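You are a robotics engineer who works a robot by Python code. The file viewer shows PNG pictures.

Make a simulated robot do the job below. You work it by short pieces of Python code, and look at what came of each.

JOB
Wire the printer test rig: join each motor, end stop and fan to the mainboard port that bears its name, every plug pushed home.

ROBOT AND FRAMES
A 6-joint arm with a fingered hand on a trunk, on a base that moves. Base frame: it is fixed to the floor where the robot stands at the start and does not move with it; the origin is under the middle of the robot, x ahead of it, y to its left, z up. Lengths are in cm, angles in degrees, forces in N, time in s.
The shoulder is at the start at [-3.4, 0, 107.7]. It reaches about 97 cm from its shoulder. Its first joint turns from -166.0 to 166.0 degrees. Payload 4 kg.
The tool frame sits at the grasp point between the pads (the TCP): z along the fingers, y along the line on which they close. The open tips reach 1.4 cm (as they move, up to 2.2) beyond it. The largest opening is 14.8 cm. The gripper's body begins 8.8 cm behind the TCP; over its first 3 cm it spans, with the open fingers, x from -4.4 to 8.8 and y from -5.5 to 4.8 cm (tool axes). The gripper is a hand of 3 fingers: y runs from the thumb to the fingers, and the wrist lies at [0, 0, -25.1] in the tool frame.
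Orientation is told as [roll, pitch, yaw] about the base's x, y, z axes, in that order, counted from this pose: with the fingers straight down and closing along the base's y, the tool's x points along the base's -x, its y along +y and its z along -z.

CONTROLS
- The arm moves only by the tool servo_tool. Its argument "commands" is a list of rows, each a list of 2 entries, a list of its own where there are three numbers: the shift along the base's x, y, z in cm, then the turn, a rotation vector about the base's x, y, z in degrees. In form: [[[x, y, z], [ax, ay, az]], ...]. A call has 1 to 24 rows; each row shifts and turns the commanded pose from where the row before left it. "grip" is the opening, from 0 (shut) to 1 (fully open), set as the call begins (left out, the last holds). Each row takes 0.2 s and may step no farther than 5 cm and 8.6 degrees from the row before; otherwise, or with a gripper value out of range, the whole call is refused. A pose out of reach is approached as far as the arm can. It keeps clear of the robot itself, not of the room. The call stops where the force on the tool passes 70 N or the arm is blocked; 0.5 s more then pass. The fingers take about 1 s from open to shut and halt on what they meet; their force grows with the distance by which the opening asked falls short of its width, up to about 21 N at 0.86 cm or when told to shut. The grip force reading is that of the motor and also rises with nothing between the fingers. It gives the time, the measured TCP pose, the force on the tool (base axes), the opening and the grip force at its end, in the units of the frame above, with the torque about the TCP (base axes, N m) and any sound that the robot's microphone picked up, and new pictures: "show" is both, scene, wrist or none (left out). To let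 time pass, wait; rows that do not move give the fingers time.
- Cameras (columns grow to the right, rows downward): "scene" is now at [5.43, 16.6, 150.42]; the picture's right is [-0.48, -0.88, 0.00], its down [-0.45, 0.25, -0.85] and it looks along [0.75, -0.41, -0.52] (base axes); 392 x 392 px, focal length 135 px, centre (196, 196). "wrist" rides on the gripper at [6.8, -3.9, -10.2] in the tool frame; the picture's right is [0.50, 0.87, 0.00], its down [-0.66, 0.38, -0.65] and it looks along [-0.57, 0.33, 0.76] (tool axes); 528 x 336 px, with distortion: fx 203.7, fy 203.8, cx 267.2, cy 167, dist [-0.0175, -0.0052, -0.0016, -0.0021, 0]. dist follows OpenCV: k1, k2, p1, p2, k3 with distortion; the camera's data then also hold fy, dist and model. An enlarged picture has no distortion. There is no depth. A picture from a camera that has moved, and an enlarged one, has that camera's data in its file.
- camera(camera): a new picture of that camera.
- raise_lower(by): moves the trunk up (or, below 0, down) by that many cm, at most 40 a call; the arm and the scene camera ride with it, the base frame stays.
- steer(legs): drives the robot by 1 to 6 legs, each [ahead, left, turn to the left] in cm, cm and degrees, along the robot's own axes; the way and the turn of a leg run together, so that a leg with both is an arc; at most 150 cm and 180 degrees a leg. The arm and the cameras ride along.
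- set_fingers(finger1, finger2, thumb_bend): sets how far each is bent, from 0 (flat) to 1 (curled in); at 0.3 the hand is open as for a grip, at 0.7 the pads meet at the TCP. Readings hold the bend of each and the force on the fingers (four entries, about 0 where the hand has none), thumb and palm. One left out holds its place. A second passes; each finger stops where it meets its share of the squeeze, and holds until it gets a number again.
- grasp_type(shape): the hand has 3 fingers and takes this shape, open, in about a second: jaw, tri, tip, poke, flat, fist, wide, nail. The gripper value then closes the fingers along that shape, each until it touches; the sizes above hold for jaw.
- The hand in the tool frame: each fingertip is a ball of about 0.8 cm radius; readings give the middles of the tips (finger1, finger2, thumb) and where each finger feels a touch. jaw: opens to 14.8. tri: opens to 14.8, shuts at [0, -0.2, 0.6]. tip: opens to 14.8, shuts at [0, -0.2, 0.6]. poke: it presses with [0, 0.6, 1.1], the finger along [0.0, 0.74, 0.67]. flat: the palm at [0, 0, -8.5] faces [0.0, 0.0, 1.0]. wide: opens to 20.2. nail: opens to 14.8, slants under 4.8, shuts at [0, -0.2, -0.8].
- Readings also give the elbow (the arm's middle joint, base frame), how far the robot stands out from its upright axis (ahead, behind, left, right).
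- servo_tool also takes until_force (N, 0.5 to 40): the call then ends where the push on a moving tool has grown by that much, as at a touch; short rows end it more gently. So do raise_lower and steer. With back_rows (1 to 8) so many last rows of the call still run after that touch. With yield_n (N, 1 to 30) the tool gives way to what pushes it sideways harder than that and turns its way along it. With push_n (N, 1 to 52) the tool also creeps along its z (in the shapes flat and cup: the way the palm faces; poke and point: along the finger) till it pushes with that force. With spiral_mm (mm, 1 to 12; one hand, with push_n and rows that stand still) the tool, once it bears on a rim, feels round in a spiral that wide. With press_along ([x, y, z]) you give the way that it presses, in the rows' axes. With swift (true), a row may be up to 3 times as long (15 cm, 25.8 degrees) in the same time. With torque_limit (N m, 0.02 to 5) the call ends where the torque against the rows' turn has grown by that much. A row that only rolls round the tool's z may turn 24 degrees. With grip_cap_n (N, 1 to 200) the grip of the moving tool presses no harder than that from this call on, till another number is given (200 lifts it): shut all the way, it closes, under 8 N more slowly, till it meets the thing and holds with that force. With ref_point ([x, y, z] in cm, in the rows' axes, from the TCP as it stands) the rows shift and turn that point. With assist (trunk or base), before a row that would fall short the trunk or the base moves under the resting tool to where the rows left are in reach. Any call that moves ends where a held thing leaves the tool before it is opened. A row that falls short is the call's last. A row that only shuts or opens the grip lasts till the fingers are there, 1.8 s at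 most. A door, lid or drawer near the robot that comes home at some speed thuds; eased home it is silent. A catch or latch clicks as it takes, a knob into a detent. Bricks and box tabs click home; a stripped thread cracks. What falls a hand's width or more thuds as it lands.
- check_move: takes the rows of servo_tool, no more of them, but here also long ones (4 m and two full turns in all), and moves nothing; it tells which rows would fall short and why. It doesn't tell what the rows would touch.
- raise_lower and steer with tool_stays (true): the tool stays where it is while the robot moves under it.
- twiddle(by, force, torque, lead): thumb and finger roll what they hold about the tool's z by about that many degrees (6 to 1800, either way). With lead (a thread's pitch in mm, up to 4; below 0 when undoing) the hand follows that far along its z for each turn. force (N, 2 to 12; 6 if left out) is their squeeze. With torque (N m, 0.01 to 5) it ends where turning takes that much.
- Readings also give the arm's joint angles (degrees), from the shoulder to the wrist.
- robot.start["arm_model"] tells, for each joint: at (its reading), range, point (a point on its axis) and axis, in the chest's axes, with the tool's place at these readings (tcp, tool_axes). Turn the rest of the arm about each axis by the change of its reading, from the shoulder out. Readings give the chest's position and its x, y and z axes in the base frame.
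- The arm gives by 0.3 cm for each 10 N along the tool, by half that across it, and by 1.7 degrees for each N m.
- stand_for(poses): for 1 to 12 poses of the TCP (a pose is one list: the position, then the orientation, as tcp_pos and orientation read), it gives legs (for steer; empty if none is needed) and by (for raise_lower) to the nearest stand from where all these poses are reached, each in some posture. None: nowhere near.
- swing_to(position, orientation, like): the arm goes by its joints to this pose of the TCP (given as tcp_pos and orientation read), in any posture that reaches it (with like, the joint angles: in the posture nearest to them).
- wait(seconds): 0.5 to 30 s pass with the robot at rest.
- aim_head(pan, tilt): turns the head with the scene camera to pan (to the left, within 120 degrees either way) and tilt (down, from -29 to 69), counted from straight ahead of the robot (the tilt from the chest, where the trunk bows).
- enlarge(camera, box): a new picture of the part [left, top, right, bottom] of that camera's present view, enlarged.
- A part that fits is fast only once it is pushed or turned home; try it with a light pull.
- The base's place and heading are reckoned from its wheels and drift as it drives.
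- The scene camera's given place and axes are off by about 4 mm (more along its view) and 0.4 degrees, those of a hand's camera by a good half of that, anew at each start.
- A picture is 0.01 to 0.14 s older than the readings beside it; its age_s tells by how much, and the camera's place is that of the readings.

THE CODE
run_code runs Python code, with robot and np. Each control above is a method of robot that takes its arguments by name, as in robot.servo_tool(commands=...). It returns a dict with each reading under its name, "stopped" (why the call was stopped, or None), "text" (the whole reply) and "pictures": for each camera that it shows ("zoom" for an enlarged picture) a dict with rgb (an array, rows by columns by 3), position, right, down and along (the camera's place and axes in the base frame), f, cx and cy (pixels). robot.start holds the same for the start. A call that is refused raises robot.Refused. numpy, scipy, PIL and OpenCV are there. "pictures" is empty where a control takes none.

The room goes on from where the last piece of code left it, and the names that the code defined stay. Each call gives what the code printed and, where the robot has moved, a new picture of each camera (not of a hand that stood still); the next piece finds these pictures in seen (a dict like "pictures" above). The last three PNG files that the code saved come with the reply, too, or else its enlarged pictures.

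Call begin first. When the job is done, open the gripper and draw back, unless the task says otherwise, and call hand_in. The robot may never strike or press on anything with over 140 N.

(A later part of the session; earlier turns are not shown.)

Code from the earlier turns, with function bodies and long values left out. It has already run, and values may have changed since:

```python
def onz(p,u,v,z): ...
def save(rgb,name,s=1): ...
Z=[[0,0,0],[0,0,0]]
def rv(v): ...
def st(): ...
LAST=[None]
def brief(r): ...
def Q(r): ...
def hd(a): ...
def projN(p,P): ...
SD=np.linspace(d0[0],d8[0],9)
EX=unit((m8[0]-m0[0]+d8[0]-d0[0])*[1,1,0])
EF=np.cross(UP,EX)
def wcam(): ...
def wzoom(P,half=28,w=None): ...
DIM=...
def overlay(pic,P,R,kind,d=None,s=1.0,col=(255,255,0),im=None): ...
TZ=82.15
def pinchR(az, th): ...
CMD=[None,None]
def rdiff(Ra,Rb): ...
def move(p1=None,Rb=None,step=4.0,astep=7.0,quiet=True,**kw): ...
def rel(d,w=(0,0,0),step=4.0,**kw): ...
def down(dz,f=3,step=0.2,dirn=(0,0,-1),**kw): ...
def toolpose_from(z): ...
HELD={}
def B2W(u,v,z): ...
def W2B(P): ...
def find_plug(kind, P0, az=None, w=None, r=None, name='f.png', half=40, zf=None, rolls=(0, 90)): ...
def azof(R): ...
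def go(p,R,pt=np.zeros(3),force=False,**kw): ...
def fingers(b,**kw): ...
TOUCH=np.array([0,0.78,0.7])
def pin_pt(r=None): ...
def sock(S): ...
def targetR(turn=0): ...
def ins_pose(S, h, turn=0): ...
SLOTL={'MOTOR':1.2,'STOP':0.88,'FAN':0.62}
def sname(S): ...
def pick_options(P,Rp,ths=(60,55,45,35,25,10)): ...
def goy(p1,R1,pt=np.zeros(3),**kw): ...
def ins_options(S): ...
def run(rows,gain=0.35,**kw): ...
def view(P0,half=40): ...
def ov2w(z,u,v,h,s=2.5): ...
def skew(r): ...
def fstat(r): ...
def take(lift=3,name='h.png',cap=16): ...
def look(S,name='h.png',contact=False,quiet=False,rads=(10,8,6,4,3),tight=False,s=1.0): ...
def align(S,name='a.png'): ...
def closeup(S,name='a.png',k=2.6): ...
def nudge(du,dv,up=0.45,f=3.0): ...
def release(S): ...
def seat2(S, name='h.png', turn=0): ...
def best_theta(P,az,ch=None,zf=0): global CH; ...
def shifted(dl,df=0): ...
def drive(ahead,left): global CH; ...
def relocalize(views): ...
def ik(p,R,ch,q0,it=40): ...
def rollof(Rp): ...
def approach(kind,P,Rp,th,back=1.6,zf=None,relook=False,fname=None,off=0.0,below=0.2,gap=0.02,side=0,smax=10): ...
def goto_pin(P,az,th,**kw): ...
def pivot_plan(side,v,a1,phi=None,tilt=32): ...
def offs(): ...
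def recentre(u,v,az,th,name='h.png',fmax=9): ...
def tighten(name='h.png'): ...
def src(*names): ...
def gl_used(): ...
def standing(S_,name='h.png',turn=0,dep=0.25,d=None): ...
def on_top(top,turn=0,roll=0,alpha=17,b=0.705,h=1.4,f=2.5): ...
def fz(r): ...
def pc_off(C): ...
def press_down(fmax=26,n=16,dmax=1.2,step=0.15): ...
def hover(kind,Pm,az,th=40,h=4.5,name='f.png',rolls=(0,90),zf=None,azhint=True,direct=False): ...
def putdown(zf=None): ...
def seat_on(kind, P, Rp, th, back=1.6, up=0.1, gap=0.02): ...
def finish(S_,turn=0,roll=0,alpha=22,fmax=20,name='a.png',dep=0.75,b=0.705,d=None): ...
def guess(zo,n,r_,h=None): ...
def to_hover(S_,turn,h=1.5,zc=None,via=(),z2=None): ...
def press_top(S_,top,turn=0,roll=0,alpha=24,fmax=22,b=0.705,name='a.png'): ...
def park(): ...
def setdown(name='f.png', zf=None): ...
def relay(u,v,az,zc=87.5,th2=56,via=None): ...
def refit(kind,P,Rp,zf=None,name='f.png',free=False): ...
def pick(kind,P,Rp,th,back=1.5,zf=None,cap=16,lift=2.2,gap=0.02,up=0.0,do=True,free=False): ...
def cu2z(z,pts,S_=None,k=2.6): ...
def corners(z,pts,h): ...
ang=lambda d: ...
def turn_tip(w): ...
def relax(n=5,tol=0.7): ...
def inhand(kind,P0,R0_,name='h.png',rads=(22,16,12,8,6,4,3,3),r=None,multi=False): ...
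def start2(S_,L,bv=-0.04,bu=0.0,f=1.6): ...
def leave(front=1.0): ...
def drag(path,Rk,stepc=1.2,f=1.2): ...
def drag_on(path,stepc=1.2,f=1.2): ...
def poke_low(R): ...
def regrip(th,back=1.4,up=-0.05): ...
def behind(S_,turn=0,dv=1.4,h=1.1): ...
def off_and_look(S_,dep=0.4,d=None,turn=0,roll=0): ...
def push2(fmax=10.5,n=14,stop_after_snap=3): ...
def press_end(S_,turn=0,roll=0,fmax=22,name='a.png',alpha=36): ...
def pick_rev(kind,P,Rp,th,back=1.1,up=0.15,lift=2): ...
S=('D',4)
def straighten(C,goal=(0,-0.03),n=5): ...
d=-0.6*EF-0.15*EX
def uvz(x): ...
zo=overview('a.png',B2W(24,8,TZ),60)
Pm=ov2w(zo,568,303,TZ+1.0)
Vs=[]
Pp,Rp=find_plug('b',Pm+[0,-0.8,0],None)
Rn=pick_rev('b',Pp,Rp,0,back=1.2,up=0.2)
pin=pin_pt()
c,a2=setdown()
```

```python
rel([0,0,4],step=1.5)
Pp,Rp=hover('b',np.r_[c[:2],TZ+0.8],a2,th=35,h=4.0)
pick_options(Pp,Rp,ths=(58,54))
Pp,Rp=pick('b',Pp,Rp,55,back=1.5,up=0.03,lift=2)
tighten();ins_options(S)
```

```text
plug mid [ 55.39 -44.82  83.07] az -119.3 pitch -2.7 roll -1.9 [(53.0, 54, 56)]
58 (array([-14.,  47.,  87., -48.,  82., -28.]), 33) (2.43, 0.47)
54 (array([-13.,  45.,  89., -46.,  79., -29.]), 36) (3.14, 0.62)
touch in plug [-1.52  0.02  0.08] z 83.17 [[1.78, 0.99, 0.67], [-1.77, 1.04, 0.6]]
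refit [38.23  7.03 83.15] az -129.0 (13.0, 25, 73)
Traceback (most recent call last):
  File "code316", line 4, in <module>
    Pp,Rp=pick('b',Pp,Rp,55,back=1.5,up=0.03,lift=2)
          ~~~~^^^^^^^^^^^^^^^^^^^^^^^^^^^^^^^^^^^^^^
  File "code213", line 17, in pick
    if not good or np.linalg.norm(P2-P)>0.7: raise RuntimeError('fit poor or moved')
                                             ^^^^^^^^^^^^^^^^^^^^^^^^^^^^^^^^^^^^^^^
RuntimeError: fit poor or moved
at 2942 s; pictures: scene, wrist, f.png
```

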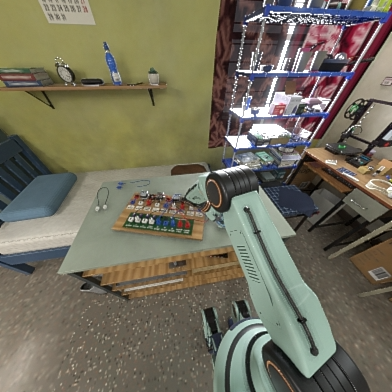

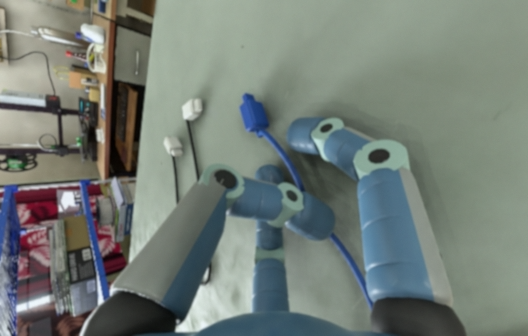

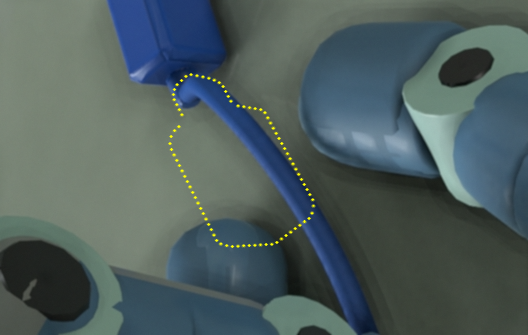

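```python
rel([0,0,1.0],step=0.5)
w=wcam();Pg=onz(w,254,113,TZ+0.9)
Pp,Rp=find_plug('b',Pp-1.1*Rp[:,0]+2.8*hd(-122),None,half=55)
```

```text
plug mid [ 53.63 -47.69  83.1 ] az -136.5 pitch -2.4 roll -2.0 [(43.0, 45, 46)]
at 2943 s; pictures: scene, wrist, f.png
```

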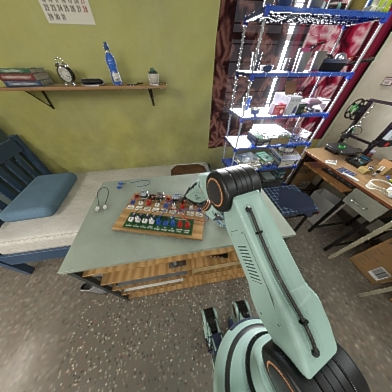

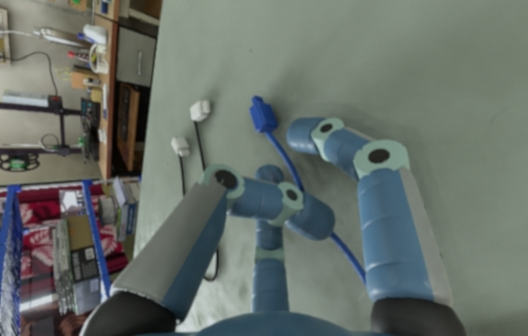

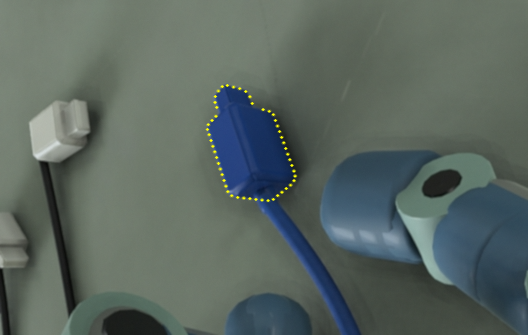

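```python
def chase(kind,P,Rp,th,back=1.5,up=0.03,n=4):
    for i in range(n):
        roll,dr=rollof(Rp);az=azof(Rp);R=rv(hd(az)*np.clip(0.7*dr,-10,10))@pinchR(az,th);G=P-back*Rp[:,0]
        fingers(0.612);tp=CMD[0]+CMD[1]@TOUCH
        if tp[2]<G[2]+0.8:rel([0,0,G[2]+1.0-tp[2]],step=0.5)
        go(G+[0,0,1.0]-R@TOUCH,R,TOUCH,step=1,astep=4,force=True)
        r=down(1.0-up-0.1,2.4,0.15)
        P2,R2,good=refit(kind,P,Rp)
        if not good:P2,R2=find_plug(kind,P-0.1*Rp[:,0],az,half=55,rolls=(roll,))
        mv=np.linalg.norm(P2-P);da=abs((azof(R2)-az+180)%360-180);P,Rp=P2,R2;print('moved',mv.round(2),round(da))
        if mv<0.5 and da<7:return P,Rp,True
    return P,Rp,False
def grab_here(kind,P,Rp,th,back=1.5,up=0.03,lift=2):
    roll,dr=rollof(Rp);G=P-back*Rp[:,0]+[0,0,up+(0.2 if roll else 0)];e=G-CMD[0]-CMD[1]@TOUCH;print('corr',e)
    rel(e*[1,1,0],gain=0);fingers((0.651 if roll==0 else 0.64)-0.02)
    if abs(e[2])>0.04:run([[[0,0,float(e[2])],[0,0,0]],Z],gain=0,until_force=2.5)
    HELD['plan']=(kind,roll,90-th+np.degrees(np.arcsin(Rp[2,0])),back);take(lift=lift)
Pp,Rp,ok=chase('b',Pp,Rp,54)
if ok:
    grab_here('b',Pp,Rp,54);tighten();ins_options(S)
```

```text
refit [40.14  5.91 83.41] az -140.2 (10.0, 19, 73)
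plug mid [ 54.37 -45.67  83.14] az -111.1 pitch -1.4 roll -4.5 [(28.0, 30, 54)]
moved 2.09 25
refit [39.42  6.02 83.23] az -92.1 (14.0, 21, 60)
plug mid [ 53.93 -44.79  83.19] az -95.1 pitch 1.4 roll 7.4 [(26.0, 31, 52)]
moved 0.83 16
refit [39.15  5.17 83.08] az -84.2 (49.0, 50, 69)
moved 0.42 11
refit [38.77  5.25 83.18] az -88.1 (62.0, 69, 72)
moved 0.35 4
corr [ 0.32  0.24 -0.02]
b 0.670 [[1.16, 0.44, 0.48], [-1.21, 0.38, 0.38]] [5.8, 5.8]
in hand alpha 39.2 off [ 0.1 -0.9  4.8] pinch in plug [-1.45  0.06  0.32] [(50.0, 55, 95)] N [5.8, 5.8] 
skew (0.06, 0.1)
2979.2 skew (-0.18, 0.12) [[1.17, 0.09, 0.46], [-1.12, 0.27, 0.34]] [8.9, 8.9] [0.7, 0.7]
in hand alpha 41.2 off [ 0.  -1.4  1.7] pinch in plug [-1.44  0.04  0.22] [(48.0, 56, 98)] N [8.9, 9.0] 
0 (array([-34.,  41.,  85., -70.,  37., 103.]), 62) (1.05, 5.43) thumb side [ 0.  -0.8]
180 None (1.05, 5.43) thumb side [-0.   0.8]
at 2980 s; pictures: scene, wrist, f.png, h.png
```

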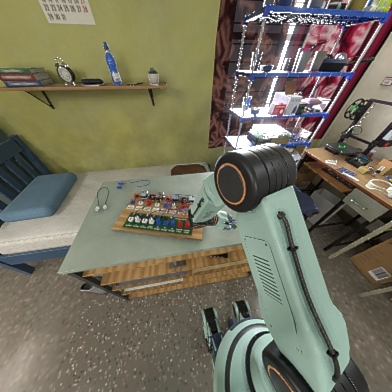

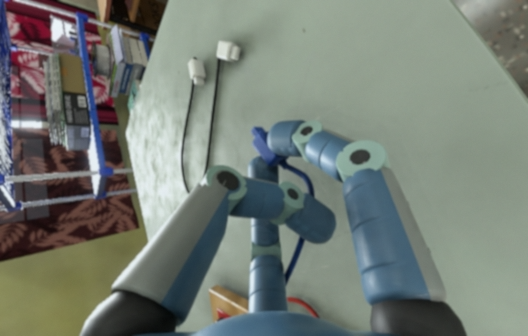

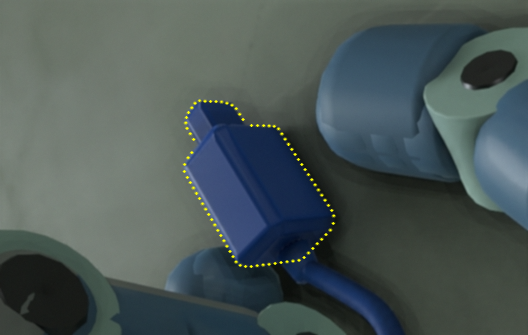

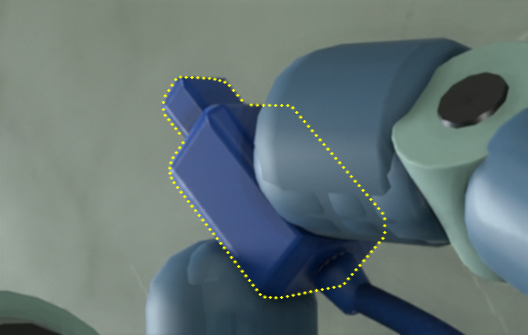

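```python
uv=W2B(CMD[0]+CMD[1]@pin_pt());recentre(uv[0],uv[1],-90,53,fmax=9);fstat(LAST[0]);tighten()
```

```text
[(1.57, -0.1), (1.37, -0.2), (1.24, -0.3), (1.03, -0.2), (0.99, 2.8), (1.07, 4.7), (0.87, 5.3), (0.9, 6.5), (0.99, 8.1), (0.79, 8.9), (0.73, 9.4)]
in hand alpha 35.2 off [ 0.  -0.5  1.6] pinch in plug [-1.39  0.02  0.11] [(52.0, 54, 96)] N [9.1, 9.1] 
2994.4 skew (0.02, 0.1) [[1.18, 0.09, 0.44], [-1.1, 0.07, 0.34]] [9.1, 9.1] [0.7, 0.7]
2995.6 skew (0.02, 0.1) [[1.18, 0.09, 0.44], [-1.1, 0.07, 0.34]] [10.3, 10.5] [0.7, 0.7]
in hand alpha 35.6 off [ 0.  -0.6  1.6] pinch in plug [-1.39  0.01  0.08] [(51.0, 55, 96)] N [10.4, 10.5]
at 2996 s; pictures: scene, wrist, h.png
```

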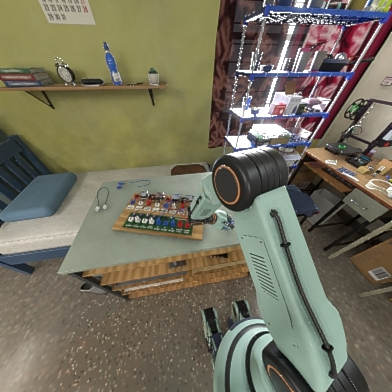

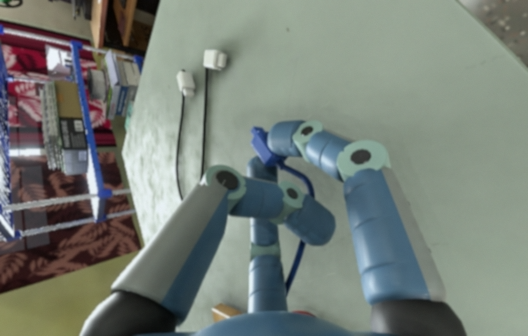

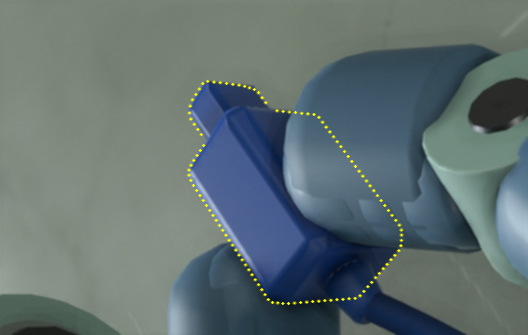

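```python
tighten(None)
r=to_hover(S,0,h=6,zc=102,via=[B2W(17,11,106)],z2=103)
v2=wcam();zw=wzoom(sock(S)+[0,0,2.5],100,v2);save(zw['rgb'],'a.png',1.7)
```

```text
2997.3 skew (0.02, 0.1) [[1.18, 0.09, 0.44], [-1.1, 0.07, 0.34]] [10.5, 10.5] [0.7, 0.7]
in hand alpha 35.9 off [ 0.  -0.7  1.8] pinch in plug [-1.39  0.01  0.08] [(51.0, 56, 96)] N [10.4, 10.6] 
in hand alpha 36.7 off [-0.  -3.7  4.4] pinch in plug [-1.33  0.04  0.03] [(50.0, 56, 98)] N [10.4, 10.5]
at 3017 s; pictures: scene, wrist, a.png
```

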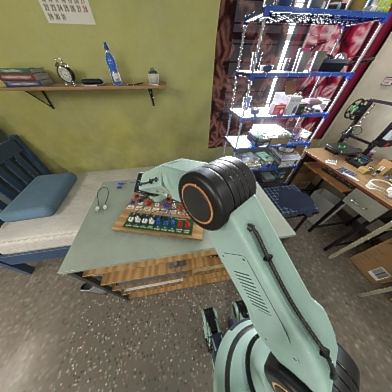

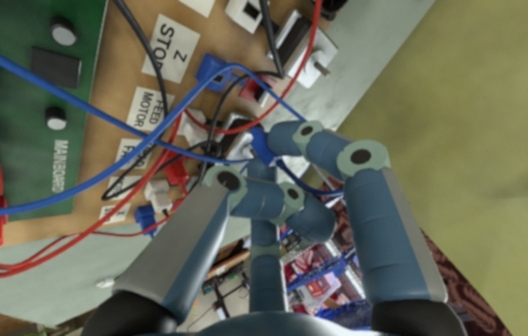

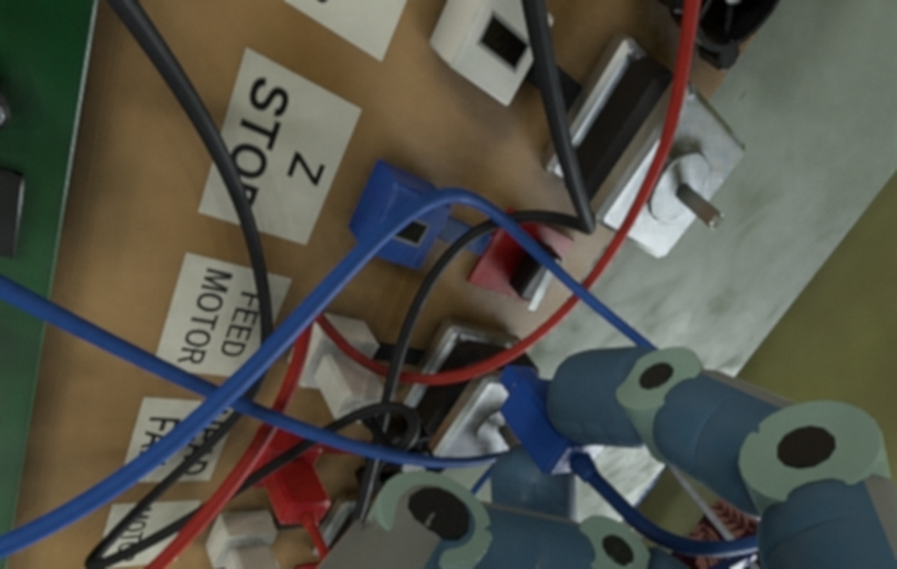

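```python
p_,R_=ins_pose(S,1.4,0);p_=p_+np.array([-0.2,0.22,0])-0.05*EX
r=go(p_,R_,step=0.7,until_force=3,force=True);brief(r)
inhand('b',HELD['P'],HELD['R'],None,multi=True)
L=look(S,'a.png',s=1.4,tight=True)
```

```text
tcp [77.8, -13.74, 89.17] o [36.9, 0.3, -112.0] F [0.1, 0.0, -0.6] w 3.72 gf 10.6 J [-32.5, 38.3, 0.0, 83.9, -59.2, 34.7, 89.0] stop None
in hand alpha 36.7 off [-0.  -3.2  3.8] pinch in plug [-1.3   0.08 -0.03] [(49.0, 58, 97)] N [10.5, 10.4] 
tip-slot [ 0.07 -0.01  1.37] rot [ 0.3 -0.   0.8] alpha 36.6 plug (37.0, 45, 77) slots [(36, 36), (36, 36)] init 0.94 shift [-0.28  0.2   0.  ]
at 3020 s; pictures: scene, wrist, a.png
```

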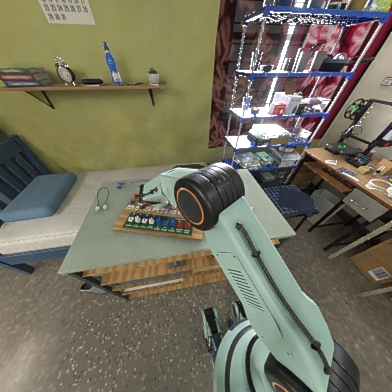

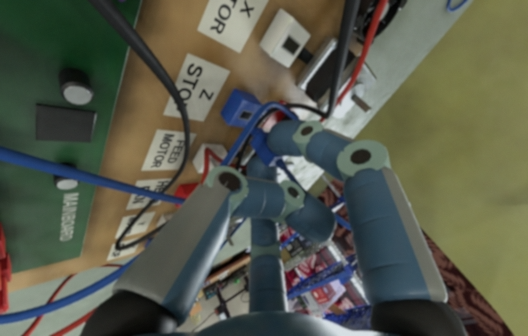

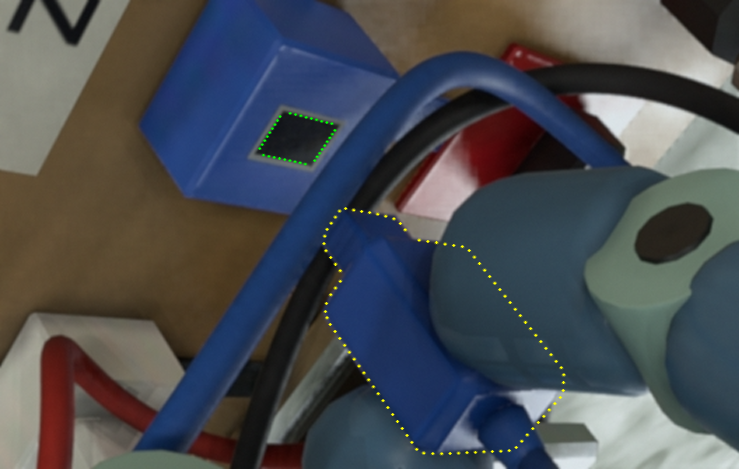

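```python
L=align(S,'a.png');print(skew(LAST[0]))
```

```text
tip-slot [ 0.07 -0.01  1.37] rot [0.1 0.  0.7] alpha 36.8 plug (37.0, 45, 77) slots [(36, 36), (36, 36)] init 0.94 shift [-0.27  0.2   0.  ]
tip-slot [-0.02 -0.03  0.7 ] rot [-0.2  0.   0.4] alpha 37.1 plug (25.0, 34, 77) slots [(18, 19), (36, 36)] init 0.59 shift [-0.17  0.17  0.03]
(0.02, 0.1)
at 3023 s; pictures: scene, wrist, a.png
```

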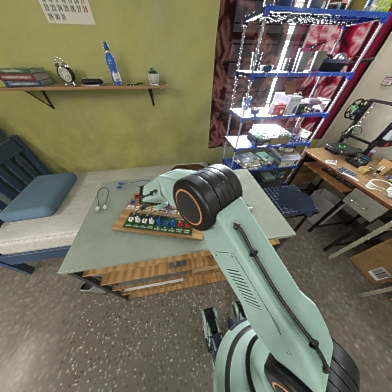

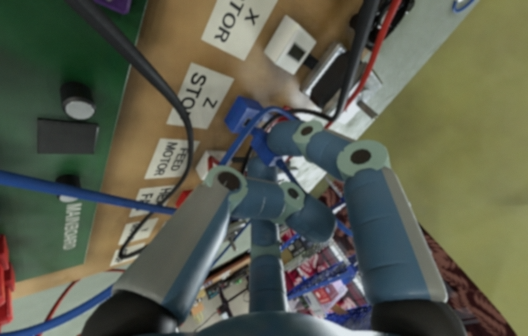

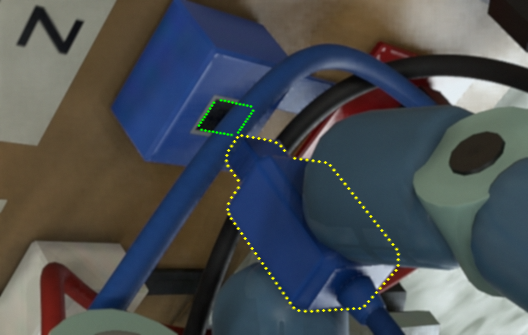

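```python
z=start2(S,L,bv=-0.06,f=1.4)
```

```text
push [(87.77, 0.6), (87.75, 1.5)] F uv [ 0.5 -0.2] skew (0.02, 0.1) [10.7, 10.9]
beyond rim by 0.01
at 3030 s; pictures: scene, wrist, a.png
```

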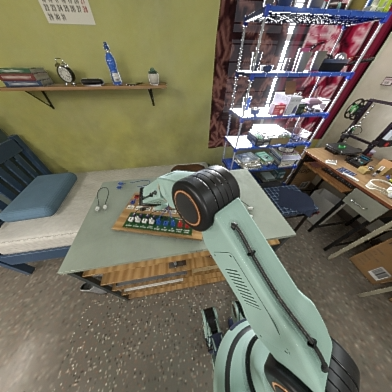

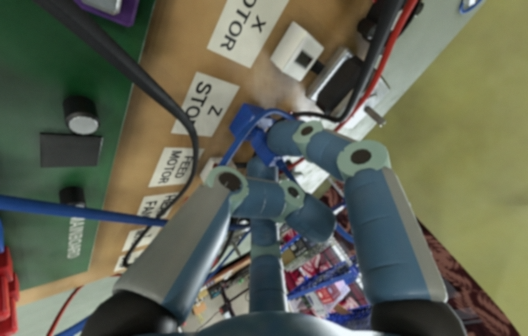

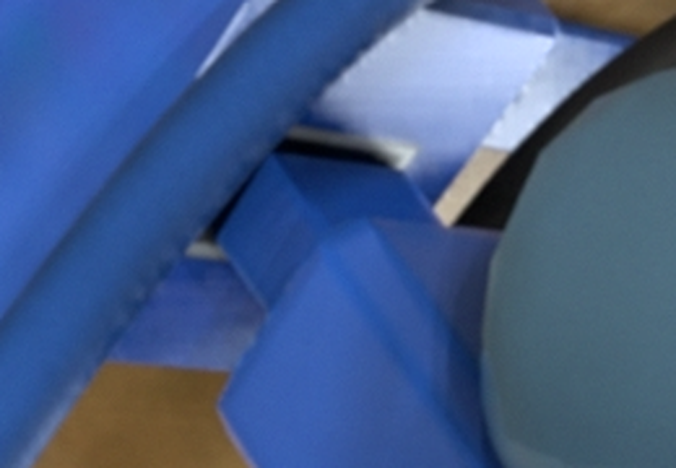

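```python
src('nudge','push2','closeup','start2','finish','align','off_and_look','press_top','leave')
print(S,d)
closeup(S)
```

```text
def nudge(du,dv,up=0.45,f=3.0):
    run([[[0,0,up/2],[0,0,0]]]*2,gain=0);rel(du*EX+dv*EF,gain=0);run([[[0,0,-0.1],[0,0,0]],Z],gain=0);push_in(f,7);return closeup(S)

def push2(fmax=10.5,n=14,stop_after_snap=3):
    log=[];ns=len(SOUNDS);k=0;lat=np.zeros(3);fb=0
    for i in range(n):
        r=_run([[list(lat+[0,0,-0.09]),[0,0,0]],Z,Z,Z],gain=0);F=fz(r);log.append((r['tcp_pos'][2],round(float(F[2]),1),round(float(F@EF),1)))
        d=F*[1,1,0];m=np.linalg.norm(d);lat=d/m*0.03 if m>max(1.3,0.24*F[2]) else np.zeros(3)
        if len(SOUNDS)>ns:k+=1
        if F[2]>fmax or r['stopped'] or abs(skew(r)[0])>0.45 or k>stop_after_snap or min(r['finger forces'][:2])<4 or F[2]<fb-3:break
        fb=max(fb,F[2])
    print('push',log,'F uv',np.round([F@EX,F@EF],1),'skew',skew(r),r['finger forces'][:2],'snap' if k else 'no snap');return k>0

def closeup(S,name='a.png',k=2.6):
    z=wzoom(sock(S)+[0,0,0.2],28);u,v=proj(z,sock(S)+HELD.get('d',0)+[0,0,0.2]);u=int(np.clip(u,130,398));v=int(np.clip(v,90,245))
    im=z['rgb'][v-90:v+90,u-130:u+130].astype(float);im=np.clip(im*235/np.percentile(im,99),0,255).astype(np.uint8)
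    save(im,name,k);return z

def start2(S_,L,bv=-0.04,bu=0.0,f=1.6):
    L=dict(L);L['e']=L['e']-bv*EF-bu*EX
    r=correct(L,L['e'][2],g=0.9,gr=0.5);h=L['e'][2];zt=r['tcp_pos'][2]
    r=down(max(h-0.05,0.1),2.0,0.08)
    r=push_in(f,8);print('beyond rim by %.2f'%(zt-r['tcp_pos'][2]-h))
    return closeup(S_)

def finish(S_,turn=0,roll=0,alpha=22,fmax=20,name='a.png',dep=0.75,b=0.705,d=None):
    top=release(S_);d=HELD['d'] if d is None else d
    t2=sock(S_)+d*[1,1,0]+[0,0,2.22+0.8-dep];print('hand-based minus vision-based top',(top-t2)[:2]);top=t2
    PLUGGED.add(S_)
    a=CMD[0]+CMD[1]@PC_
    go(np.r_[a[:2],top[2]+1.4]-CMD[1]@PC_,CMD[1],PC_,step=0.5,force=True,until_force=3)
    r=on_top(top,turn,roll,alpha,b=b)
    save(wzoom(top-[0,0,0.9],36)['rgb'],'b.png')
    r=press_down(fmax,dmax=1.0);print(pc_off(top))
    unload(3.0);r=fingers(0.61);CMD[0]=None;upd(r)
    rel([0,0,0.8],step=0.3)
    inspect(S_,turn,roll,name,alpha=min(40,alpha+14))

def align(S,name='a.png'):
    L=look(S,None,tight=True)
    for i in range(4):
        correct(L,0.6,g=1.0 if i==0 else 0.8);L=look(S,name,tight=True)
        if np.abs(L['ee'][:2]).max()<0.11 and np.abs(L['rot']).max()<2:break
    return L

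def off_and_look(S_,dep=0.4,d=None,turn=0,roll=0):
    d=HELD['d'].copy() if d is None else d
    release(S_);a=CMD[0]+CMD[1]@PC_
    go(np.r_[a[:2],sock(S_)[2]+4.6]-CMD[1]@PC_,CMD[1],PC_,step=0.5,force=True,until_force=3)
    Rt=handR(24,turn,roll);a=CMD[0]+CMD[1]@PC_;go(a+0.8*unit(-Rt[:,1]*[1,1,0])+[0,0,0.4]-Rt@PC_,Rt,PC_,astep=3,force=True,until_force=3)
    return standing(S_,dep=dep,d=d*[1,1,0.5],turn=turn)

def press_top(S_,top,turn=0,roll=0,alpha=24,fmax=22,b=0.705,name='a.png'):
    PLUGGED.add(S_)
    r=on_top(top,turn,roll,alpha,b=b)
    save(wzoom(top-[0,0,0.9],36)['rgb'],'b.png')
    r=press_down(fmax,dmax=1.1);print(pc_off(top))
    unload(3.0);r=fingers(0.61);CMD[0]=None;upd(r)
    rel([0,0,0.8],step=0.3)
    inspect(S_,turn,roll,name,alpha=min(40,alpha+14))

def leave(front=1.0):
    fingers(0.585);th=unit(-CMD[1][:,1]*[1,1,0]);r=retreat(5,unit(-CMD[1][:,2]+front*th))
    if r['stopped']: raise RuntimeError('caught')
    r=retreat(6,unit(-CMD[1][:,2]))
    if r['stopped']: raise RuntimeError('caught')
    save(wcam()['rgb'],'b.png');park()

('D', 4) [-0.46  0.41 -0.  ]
at 3030 s; pictures: a.png
```

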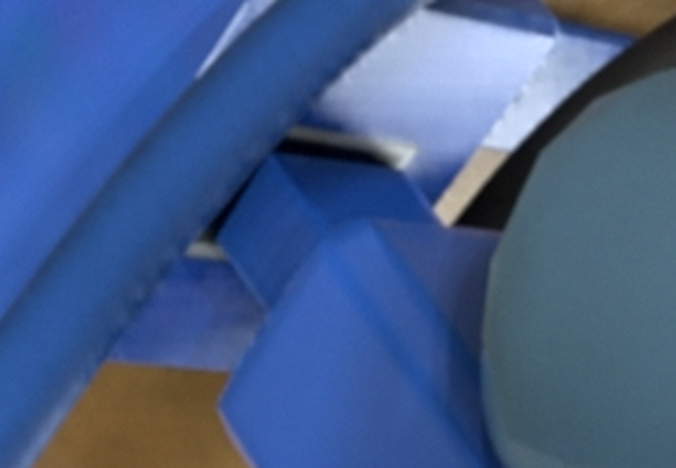

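```python
print(HELD)
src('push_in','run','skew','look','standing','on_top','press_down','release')
z=nudge(-0.03,-0.10,f=1.6)
print(st() if False else '')
```

```text
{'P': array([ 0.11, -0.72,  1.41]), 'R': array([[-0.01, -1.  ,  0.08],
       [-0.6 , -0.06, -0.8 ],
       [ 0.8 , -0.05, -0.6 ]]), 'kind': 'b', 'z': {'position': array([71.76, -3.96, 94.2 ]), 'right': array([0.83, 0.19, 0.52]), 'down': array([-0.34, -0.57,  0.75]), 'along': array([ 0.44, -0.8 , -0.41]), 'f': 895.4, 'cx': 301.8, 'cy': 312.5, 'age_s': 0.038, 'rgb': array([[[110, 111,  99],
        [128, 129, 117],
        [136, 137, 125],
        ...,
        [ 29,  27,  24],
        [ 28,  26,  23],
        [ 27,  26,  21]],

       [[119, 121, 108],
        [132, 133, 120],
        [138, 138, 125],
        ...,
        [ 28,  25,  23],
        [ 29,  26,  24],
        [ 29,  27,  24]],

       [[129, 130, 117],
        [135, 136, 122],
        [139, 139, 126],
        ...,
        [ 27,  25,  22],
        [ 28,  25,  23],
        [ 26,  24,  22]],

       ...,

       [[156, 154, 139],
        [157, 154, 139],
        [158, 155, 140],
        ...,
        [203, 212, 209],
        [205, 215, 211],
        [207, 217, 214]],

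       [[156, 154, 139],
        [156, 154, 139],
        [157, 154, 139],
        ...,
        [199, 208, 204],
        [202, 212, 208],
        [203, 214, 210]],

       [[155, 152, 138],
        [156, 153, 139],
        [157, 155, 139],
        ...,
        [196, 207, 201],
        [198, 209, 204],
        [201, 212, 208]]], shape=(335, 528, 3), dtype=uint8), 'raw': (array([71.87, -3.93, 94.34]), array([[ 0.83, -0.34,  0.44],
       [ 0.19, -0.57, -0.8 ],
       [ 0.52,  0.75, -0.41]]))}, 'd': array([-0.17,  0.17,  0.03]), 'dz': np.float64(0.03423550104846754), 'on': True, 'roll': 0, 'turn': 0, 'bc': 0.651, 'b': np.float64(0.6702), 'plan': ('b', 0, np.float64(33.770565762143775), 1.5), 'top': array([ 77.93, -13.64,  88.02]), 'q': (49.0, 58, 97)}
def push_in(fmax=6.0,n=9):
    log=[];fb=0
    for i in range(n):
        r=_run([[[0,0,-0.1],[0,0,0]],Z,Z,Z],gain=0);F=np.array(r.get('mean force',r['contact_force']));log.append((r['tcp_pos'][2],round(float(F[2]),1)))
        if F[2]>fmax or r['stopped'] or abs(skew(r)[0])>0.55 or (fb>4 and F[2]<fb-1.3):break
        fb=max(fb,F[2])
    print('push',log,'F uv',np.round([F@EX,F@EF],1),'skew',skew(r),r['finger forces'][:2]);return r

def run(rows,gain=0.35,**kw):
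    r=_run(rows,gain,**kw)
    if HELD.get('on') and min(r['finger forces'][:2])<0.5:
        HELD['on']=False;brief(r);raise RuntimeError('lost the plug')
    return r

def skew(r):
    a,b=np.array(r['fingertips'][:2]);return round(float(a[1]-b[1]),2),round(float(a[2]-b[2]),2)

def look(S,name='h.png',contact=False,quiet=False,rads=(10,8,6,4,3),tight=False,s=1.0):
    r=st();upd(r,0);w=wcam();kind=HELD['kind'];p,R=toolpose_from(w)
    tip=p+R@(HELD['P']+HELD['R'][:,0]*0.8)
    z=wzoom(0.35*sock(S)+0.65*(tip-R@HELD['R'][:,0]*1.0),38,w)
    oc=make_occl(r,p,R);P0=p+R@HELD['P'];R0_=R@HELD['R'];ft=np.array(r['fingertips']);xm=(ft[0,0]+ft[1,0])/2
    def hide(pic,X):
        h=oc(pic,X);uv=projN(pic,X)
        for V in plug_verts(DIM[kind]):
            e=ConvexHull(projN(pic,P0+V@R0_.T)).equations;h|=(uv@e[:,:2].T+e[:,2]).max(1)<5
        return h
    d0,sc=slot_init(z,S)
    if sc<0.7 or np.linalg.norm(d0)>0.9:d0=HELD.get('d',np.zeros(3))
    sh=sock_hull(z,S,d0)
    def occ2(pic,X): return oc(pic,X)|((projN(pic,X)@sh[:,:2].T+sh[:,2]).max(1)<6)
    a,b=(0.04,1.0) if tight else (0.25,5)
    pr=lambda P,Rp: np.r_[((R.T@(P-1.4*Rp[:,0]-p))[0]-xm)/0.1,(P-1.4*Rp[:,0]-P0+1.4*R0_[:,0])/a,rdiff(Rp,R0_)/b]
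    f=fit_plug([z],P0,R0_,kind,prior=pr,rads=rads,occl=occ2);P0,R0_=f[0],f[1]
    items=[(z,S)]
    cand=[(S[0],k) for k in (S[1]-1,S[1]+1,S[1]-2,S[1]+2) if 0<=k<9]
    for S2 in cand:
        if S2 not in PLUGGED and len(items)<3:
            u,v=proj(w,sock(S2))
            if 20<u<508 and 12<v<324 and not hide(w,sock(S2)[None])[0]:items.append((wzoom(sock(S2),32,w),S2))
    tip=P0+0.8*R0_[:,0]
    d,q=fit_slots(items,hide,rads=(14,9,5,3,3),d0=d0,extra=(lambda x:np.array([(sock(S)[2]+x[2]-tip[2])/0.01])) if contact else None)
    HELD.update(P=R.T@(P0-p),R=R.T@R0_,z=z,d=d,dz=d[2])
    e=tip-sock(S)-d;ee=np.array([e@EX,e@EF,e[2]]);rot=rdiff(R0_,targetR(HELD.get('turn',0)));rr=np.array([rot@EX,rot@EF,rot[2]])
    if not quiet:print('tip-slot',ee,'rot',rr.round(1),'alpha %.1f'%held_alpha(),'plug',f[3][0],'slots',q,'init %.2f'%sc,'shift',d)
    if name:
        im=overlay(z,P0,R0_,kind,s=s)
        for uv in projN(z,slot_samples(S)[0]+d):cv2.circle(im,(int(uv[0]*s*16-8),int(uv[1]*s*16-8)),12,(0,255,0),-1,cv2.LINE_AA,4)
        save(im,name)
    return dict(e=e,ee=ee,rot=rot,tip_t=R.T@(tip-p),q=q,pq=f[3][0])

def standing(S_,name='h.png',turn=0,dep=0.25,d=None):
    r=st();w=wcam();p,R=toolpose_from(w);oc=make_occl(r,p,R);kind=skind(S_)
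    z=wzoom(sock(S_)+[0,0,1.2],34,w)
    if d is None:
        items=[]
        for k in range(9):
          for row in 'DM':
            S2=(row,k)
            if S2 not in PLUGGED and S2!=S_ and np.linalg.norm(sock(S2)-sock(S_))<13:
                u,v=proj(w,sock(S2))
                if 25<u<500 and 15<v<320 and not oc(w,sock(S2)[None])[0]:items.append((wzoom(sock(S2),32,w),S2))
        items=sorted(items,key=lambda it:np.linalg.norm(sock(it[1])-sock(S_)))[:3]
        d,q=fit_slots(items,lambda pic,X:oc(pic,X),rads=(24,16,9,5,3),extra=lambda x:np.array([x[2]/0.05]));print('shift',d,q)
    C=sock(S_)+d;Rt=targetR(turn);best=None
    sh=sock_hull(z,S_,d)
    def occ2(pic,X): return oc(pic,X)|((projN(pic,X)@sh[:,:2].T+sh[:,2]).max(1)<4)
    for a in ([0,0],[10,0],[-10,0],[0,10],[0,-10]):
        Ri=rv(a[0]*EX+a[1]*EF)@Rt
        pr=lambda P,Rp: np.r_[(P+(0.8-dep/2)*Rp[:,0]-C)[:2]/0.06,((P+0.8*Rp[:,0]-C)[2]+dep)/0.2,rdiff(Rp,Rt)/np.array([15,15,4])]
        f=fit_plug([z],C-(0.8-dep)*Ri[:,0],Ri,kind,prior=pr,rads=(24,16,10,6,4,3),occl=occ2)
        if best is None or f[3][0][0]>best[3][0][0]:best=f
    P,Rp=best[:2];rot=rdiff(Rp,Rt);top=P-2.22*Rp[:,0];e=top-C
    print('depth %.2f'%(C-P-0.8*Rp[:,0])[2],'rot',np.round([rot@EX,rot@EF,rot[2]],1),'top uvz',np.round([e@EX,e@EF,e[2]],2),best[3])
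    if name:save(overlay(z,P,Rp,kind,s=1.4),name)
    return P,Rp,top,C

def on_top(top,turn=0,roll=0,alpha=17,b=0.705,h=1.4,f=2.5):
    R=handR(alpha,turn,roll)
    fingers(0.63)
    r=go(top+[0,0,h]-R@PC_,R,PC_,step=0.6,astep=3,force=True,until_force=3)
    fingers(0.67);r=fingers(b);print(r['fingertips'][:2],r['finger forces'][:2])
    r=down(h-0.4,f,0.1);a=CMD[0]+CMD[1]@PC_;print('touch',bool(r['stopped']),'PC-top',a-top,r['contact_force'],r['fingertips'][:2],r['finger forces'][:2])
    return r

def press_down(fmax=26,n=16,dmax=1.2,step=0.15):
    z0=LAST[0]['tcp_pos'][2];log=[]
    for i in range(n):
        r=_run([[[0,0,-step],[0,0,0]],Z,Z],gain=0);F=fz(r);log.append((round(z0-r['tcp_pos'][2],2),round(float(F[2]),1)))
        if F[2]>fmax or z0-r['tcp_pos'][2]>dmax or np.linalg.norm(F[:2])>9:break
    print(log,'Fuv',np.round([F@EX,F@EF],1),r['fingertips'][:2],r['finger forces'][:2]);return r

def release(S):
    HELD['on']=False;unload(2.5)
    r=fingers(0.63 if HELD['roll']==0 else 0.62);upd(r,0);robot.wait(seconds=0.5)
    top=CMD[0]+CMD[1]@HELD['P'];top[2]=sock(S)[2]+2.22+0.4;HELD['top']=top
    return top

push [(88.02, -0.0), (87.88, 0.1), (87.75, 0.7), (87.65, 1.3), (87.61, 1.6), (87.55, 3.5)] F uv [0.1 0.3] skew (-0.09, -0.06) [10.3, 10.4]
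at 3038 s; pictures: scene, wrist, a.png
```

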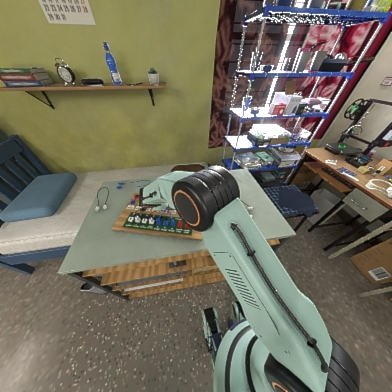

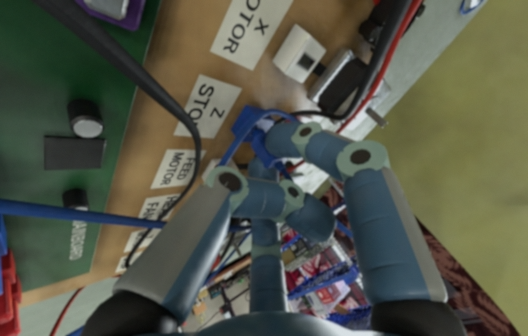

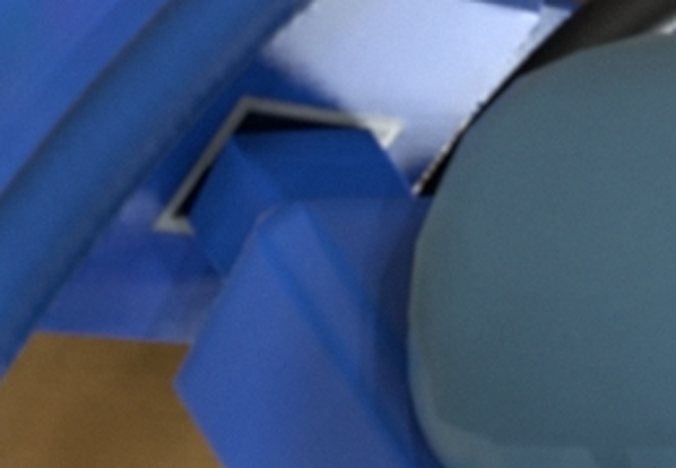

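```python
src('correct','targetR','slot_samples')
print(DIM['b'],SD)
L=look(S,'h.png',tight=True,s=1.6)
```

```text
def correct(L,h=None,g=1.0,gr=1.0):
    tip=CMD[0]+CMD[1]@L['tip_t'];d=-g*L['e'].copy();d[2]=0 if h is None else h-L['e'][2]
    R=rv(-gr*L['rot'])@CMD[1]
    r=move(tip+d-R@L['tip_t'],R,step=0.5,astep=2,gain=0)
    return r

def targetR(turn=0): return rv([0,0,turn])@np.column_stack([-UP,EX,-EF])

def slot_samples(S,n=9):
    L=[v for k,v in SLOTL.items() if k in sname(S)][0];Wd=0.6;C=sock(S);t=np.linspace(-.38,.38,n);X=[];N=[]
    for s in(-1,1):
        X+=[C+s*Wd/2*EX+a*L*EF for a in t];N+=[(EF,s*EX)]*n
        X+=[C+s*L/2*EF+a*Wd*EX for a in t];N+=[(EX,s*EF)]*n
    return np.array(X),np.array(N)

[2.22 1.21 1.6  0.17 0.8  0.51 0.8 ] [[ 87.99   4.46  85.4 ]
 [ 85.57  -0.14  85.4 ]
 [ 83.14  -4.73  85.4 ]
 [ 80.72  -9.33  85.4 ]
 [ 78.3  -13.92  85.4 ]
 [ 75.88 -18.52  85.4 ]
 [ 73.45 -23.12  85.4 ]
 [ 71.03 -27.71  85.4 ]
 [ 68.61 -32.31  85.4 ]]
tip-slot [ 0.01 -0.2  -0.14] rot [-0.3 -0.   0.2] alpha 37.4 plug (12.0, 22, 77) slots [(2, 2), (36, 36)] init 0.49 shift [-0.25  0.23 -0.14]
at 3039 s; pictures: scene, wrist, h.png
```

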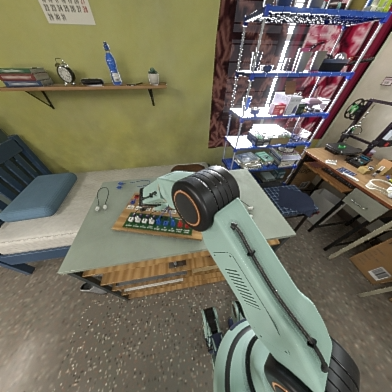

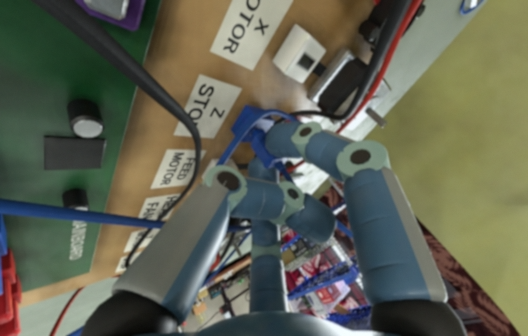

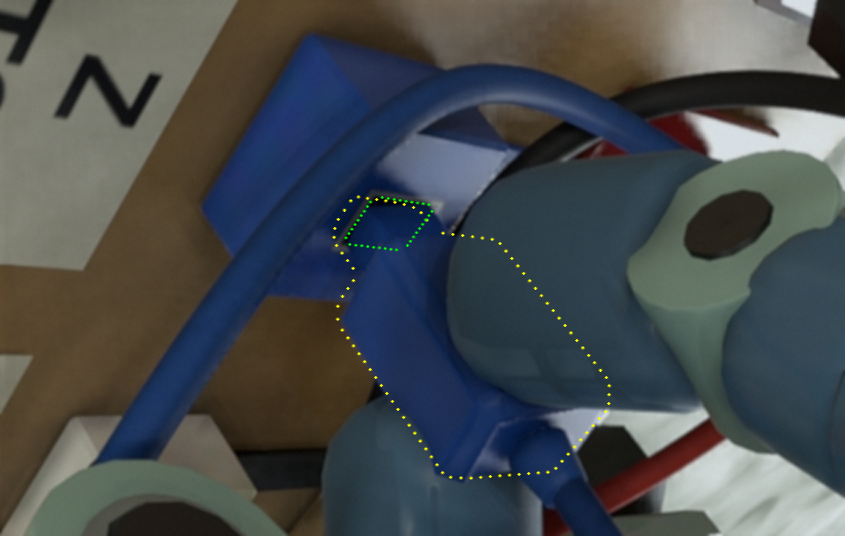

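```python
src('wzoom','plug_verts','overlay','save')
zq=wzoom(sock(S)+[0,0,1.0],26)
im=zq['rgb'].astype(float)
im=np.clip((im/ np.percentile(im,90))**0.8*235,0,255).astype(np.uint8)
print(im.shape)
save(im,'a.png',2.0)
```

```text
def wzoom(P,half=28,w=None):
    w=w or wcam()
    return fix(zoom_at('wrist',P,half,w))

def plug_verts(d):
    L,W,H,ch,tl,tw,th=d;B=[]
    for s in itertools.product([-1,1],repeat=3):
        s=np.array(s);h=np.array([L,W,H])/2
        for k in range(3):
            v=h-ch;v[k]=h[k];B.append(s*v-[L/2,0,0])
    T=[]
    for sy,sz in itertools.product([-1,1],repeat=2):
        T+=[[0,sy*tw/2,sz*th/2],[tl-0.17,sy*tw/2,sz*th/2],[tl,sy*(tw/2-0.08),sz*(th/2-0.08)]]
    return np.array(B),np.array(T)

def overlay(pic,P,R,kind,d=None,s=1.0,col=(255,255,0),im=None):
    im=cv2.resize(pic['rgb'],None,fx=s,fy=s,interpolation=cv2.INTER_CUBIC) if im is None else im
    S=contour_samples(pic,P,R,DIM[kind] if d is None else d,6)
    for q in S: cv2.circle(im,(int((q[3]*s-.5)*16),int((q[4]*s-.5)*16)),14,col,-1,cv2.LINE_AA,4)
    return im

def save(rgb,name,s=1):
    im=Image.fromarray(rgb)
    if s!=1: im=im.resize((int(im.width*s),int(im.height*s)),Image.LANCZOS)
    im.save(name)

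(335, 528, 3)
at 3039 s; pictures: a.png
```

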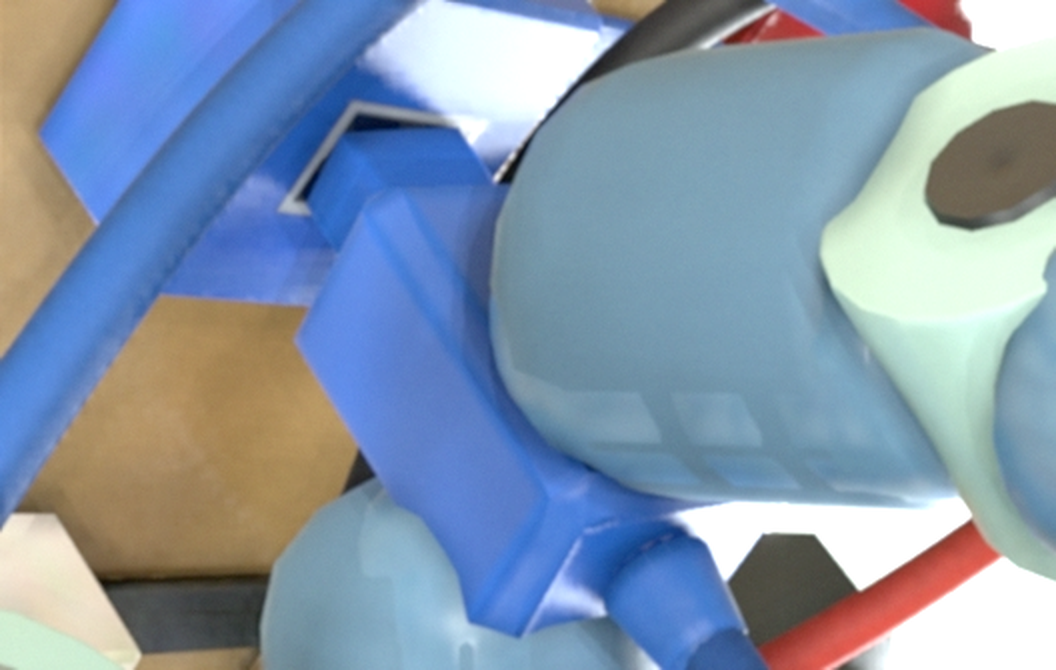

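```python
from scipy.optimize import least_squares
def manual_fit(z,pts,P0,R0_,s=2.0):
    X=np.array([p[0] for p in pts]);U=np.array([p[1] for p in pts])/s
    def res(x):
        P=P0+x[:3];R=rv(x[3:])@R0_
        return np.r_[(projN(z,P+X@R.T)-U).ravel(),x[:3]/1.0,x[3:]/30]
    o=least_squares(res,np.zeros(6));x=o.x
    print('rms',np.sqrt((o.fun[:-6]**2).mean()).round(2),np.round(o.fun[:-6],1))
    return P0+x[:3],rv(x[3:])@R0_
r=st();w=wcam();p,R=toolpose_from(w)
pts=[((0.63,-0.255,0.4),(345,133)),((0.63,-0.255,-0.4),(457,128)),((0.63,0.255,0.4),(306,200)),((-0.17,0.435,0.8),(297,340)),((-0.17,-0.435,0.8),(367,208)),
((-2.05,-0.435,0.8),(548,497)),((-2.05,0.435,0.8),(470,620)),((-2.22,-0.435,0.63),(583,532)),((-2.22,0.435,0.63),(522,636)),((-0.17,-0.605,0.63),(400,187))]
Pf,Rf=manual_fit(zq,pts,p+R@HELD['P'],R@HELD['R'])
rot=rdiff(Rf,targetR(0));print('rot u,v,z',np.round([rot@EX,rot@EF,rot[2]],1))
print(SLOTL)
Ls=[v for k,v in SLOTL.items() if k in sname(S)][0]
sp=[((-0.3,-Ls/2),(356,114)),((0.3,-Ls/2),(297,203)),((-0.3,Ls/2),(468,127))]
for zz in (0,-0.1):
    for (a,b),uv in sp:
        Q=onz(zq,uv[0]/2,uv[1]/2,85.4+zz) if True else None
        e=Q-sock(S);print(zz,np.round([e@EX-a,e@EF-b],2))
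e=Pf+0.8*Rf[:,0]-sock(S);print('tip',np.round([e@EX,e@EF,e[2]],2))
save(overlay(zq,Pf,Rf,'b',s=2.0),'h.png')
```

```text
rms 2.24 [-1.8 -1.6  2.5 -0.9 -0.1  0.6  0.7 -0.9 -2.5  3.9 -0.9  1.6  0.1 -1.2  4.4 -4.2 -4.   1.7  1.4  1.1]
rot u,v,z [ 2.7  1.5 12.1]
{'MOTOR': 1.2, 'STOP': 0.88, 'FAN': 0.62}
0 [-0.18 -0.51]
0 [-0.18 -0.5 ]
0 [-0.21 -0.56]
-0.1 [-0.11 -0.39]
-0.1 [-0.1  -0.37]
-0.1 [-0.14 -0.42]
tip [-0.06 -0.27 -0.36]
at 3039 s; pictures: scene, wrist, h.png
```

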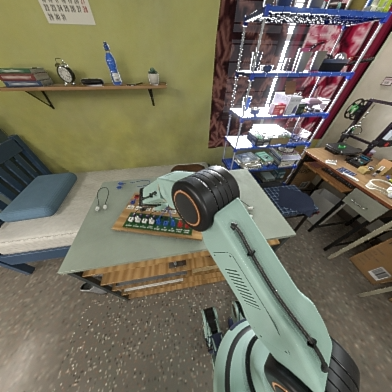

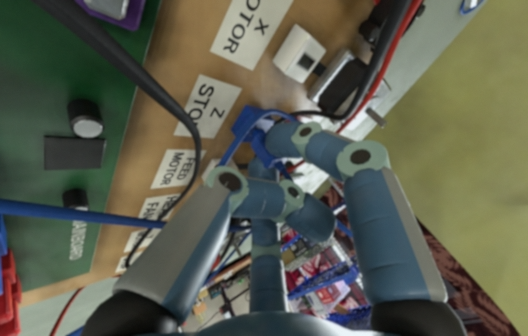

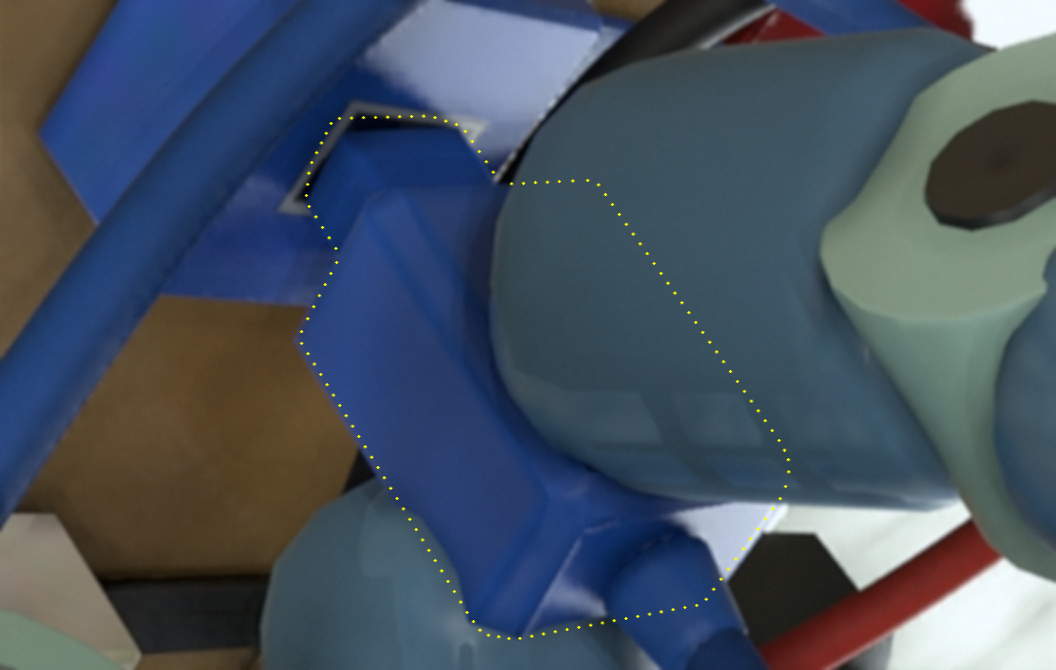

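```python
pts2=[((0.8,)+p_[0][1:],p_[1]) if p_[0][0]==0.63 else p_ for p_ in pts]
Pf2,Rf2=manual_fit(zq,pts2,Pf,Rf)
rot2=rdiff(Rf2,targetR(0));print('rot u,v,z',np.round([rot2@EX,rot2@EF,rot2[2]],1))
e=Pf2+0.8*Rf2[:,0]-sock(S);print('tip',np.round([e@EX,e@EF,e[2]],2))
HELD.update(P=R.T@(Pf2-p),R=R.T@Rf2)
run([[[0,0,0.25],[0,0,0]]]*2,gain=0)
tip_t=HELD['P']+0.8*HELD['R'][:,0]
tip=CMD[0]+CMD[1]@tip_t;Rn=rv([0,0,-10.5])@CMD[1]
r=move(tip-Rn@tip_t,Rn,step=0.5,astep=2,gain=0)
def big(S,name='a.png',dz=1.0):
    zq=wzoom(sock(S)+[0,0,dz],26);im=zq['rgb'].astype(float)
    save(np.clip((im/ np.percentile(im,90))**0.8*235,0,255).astype(np.uint8),name,2.0);return zq
zq=big(S);print(r['contact_force'],r['finger forces'],skew(r))
```

```text
rms 3.47 [-3.7 -5.5  1.5 -1.3 -1.5 -1.9  3.6  3.9  0.   5.9 -2.1 -1.3 -0.7 -0.   3.4 -6.6 -4.5  3.5  4.1  3.3]
rot u,v,z [ 5.9 -0.8 11.1]
tip [-0.03 -0.22 -0.25]
[0.0, -0.3, -0.3] [9.8, 9.9, 0.0, 0.0, 0.1, 0.1] (-0.09, -0.06)
at 3042 s; pictures: scene, wrist, a.png
```

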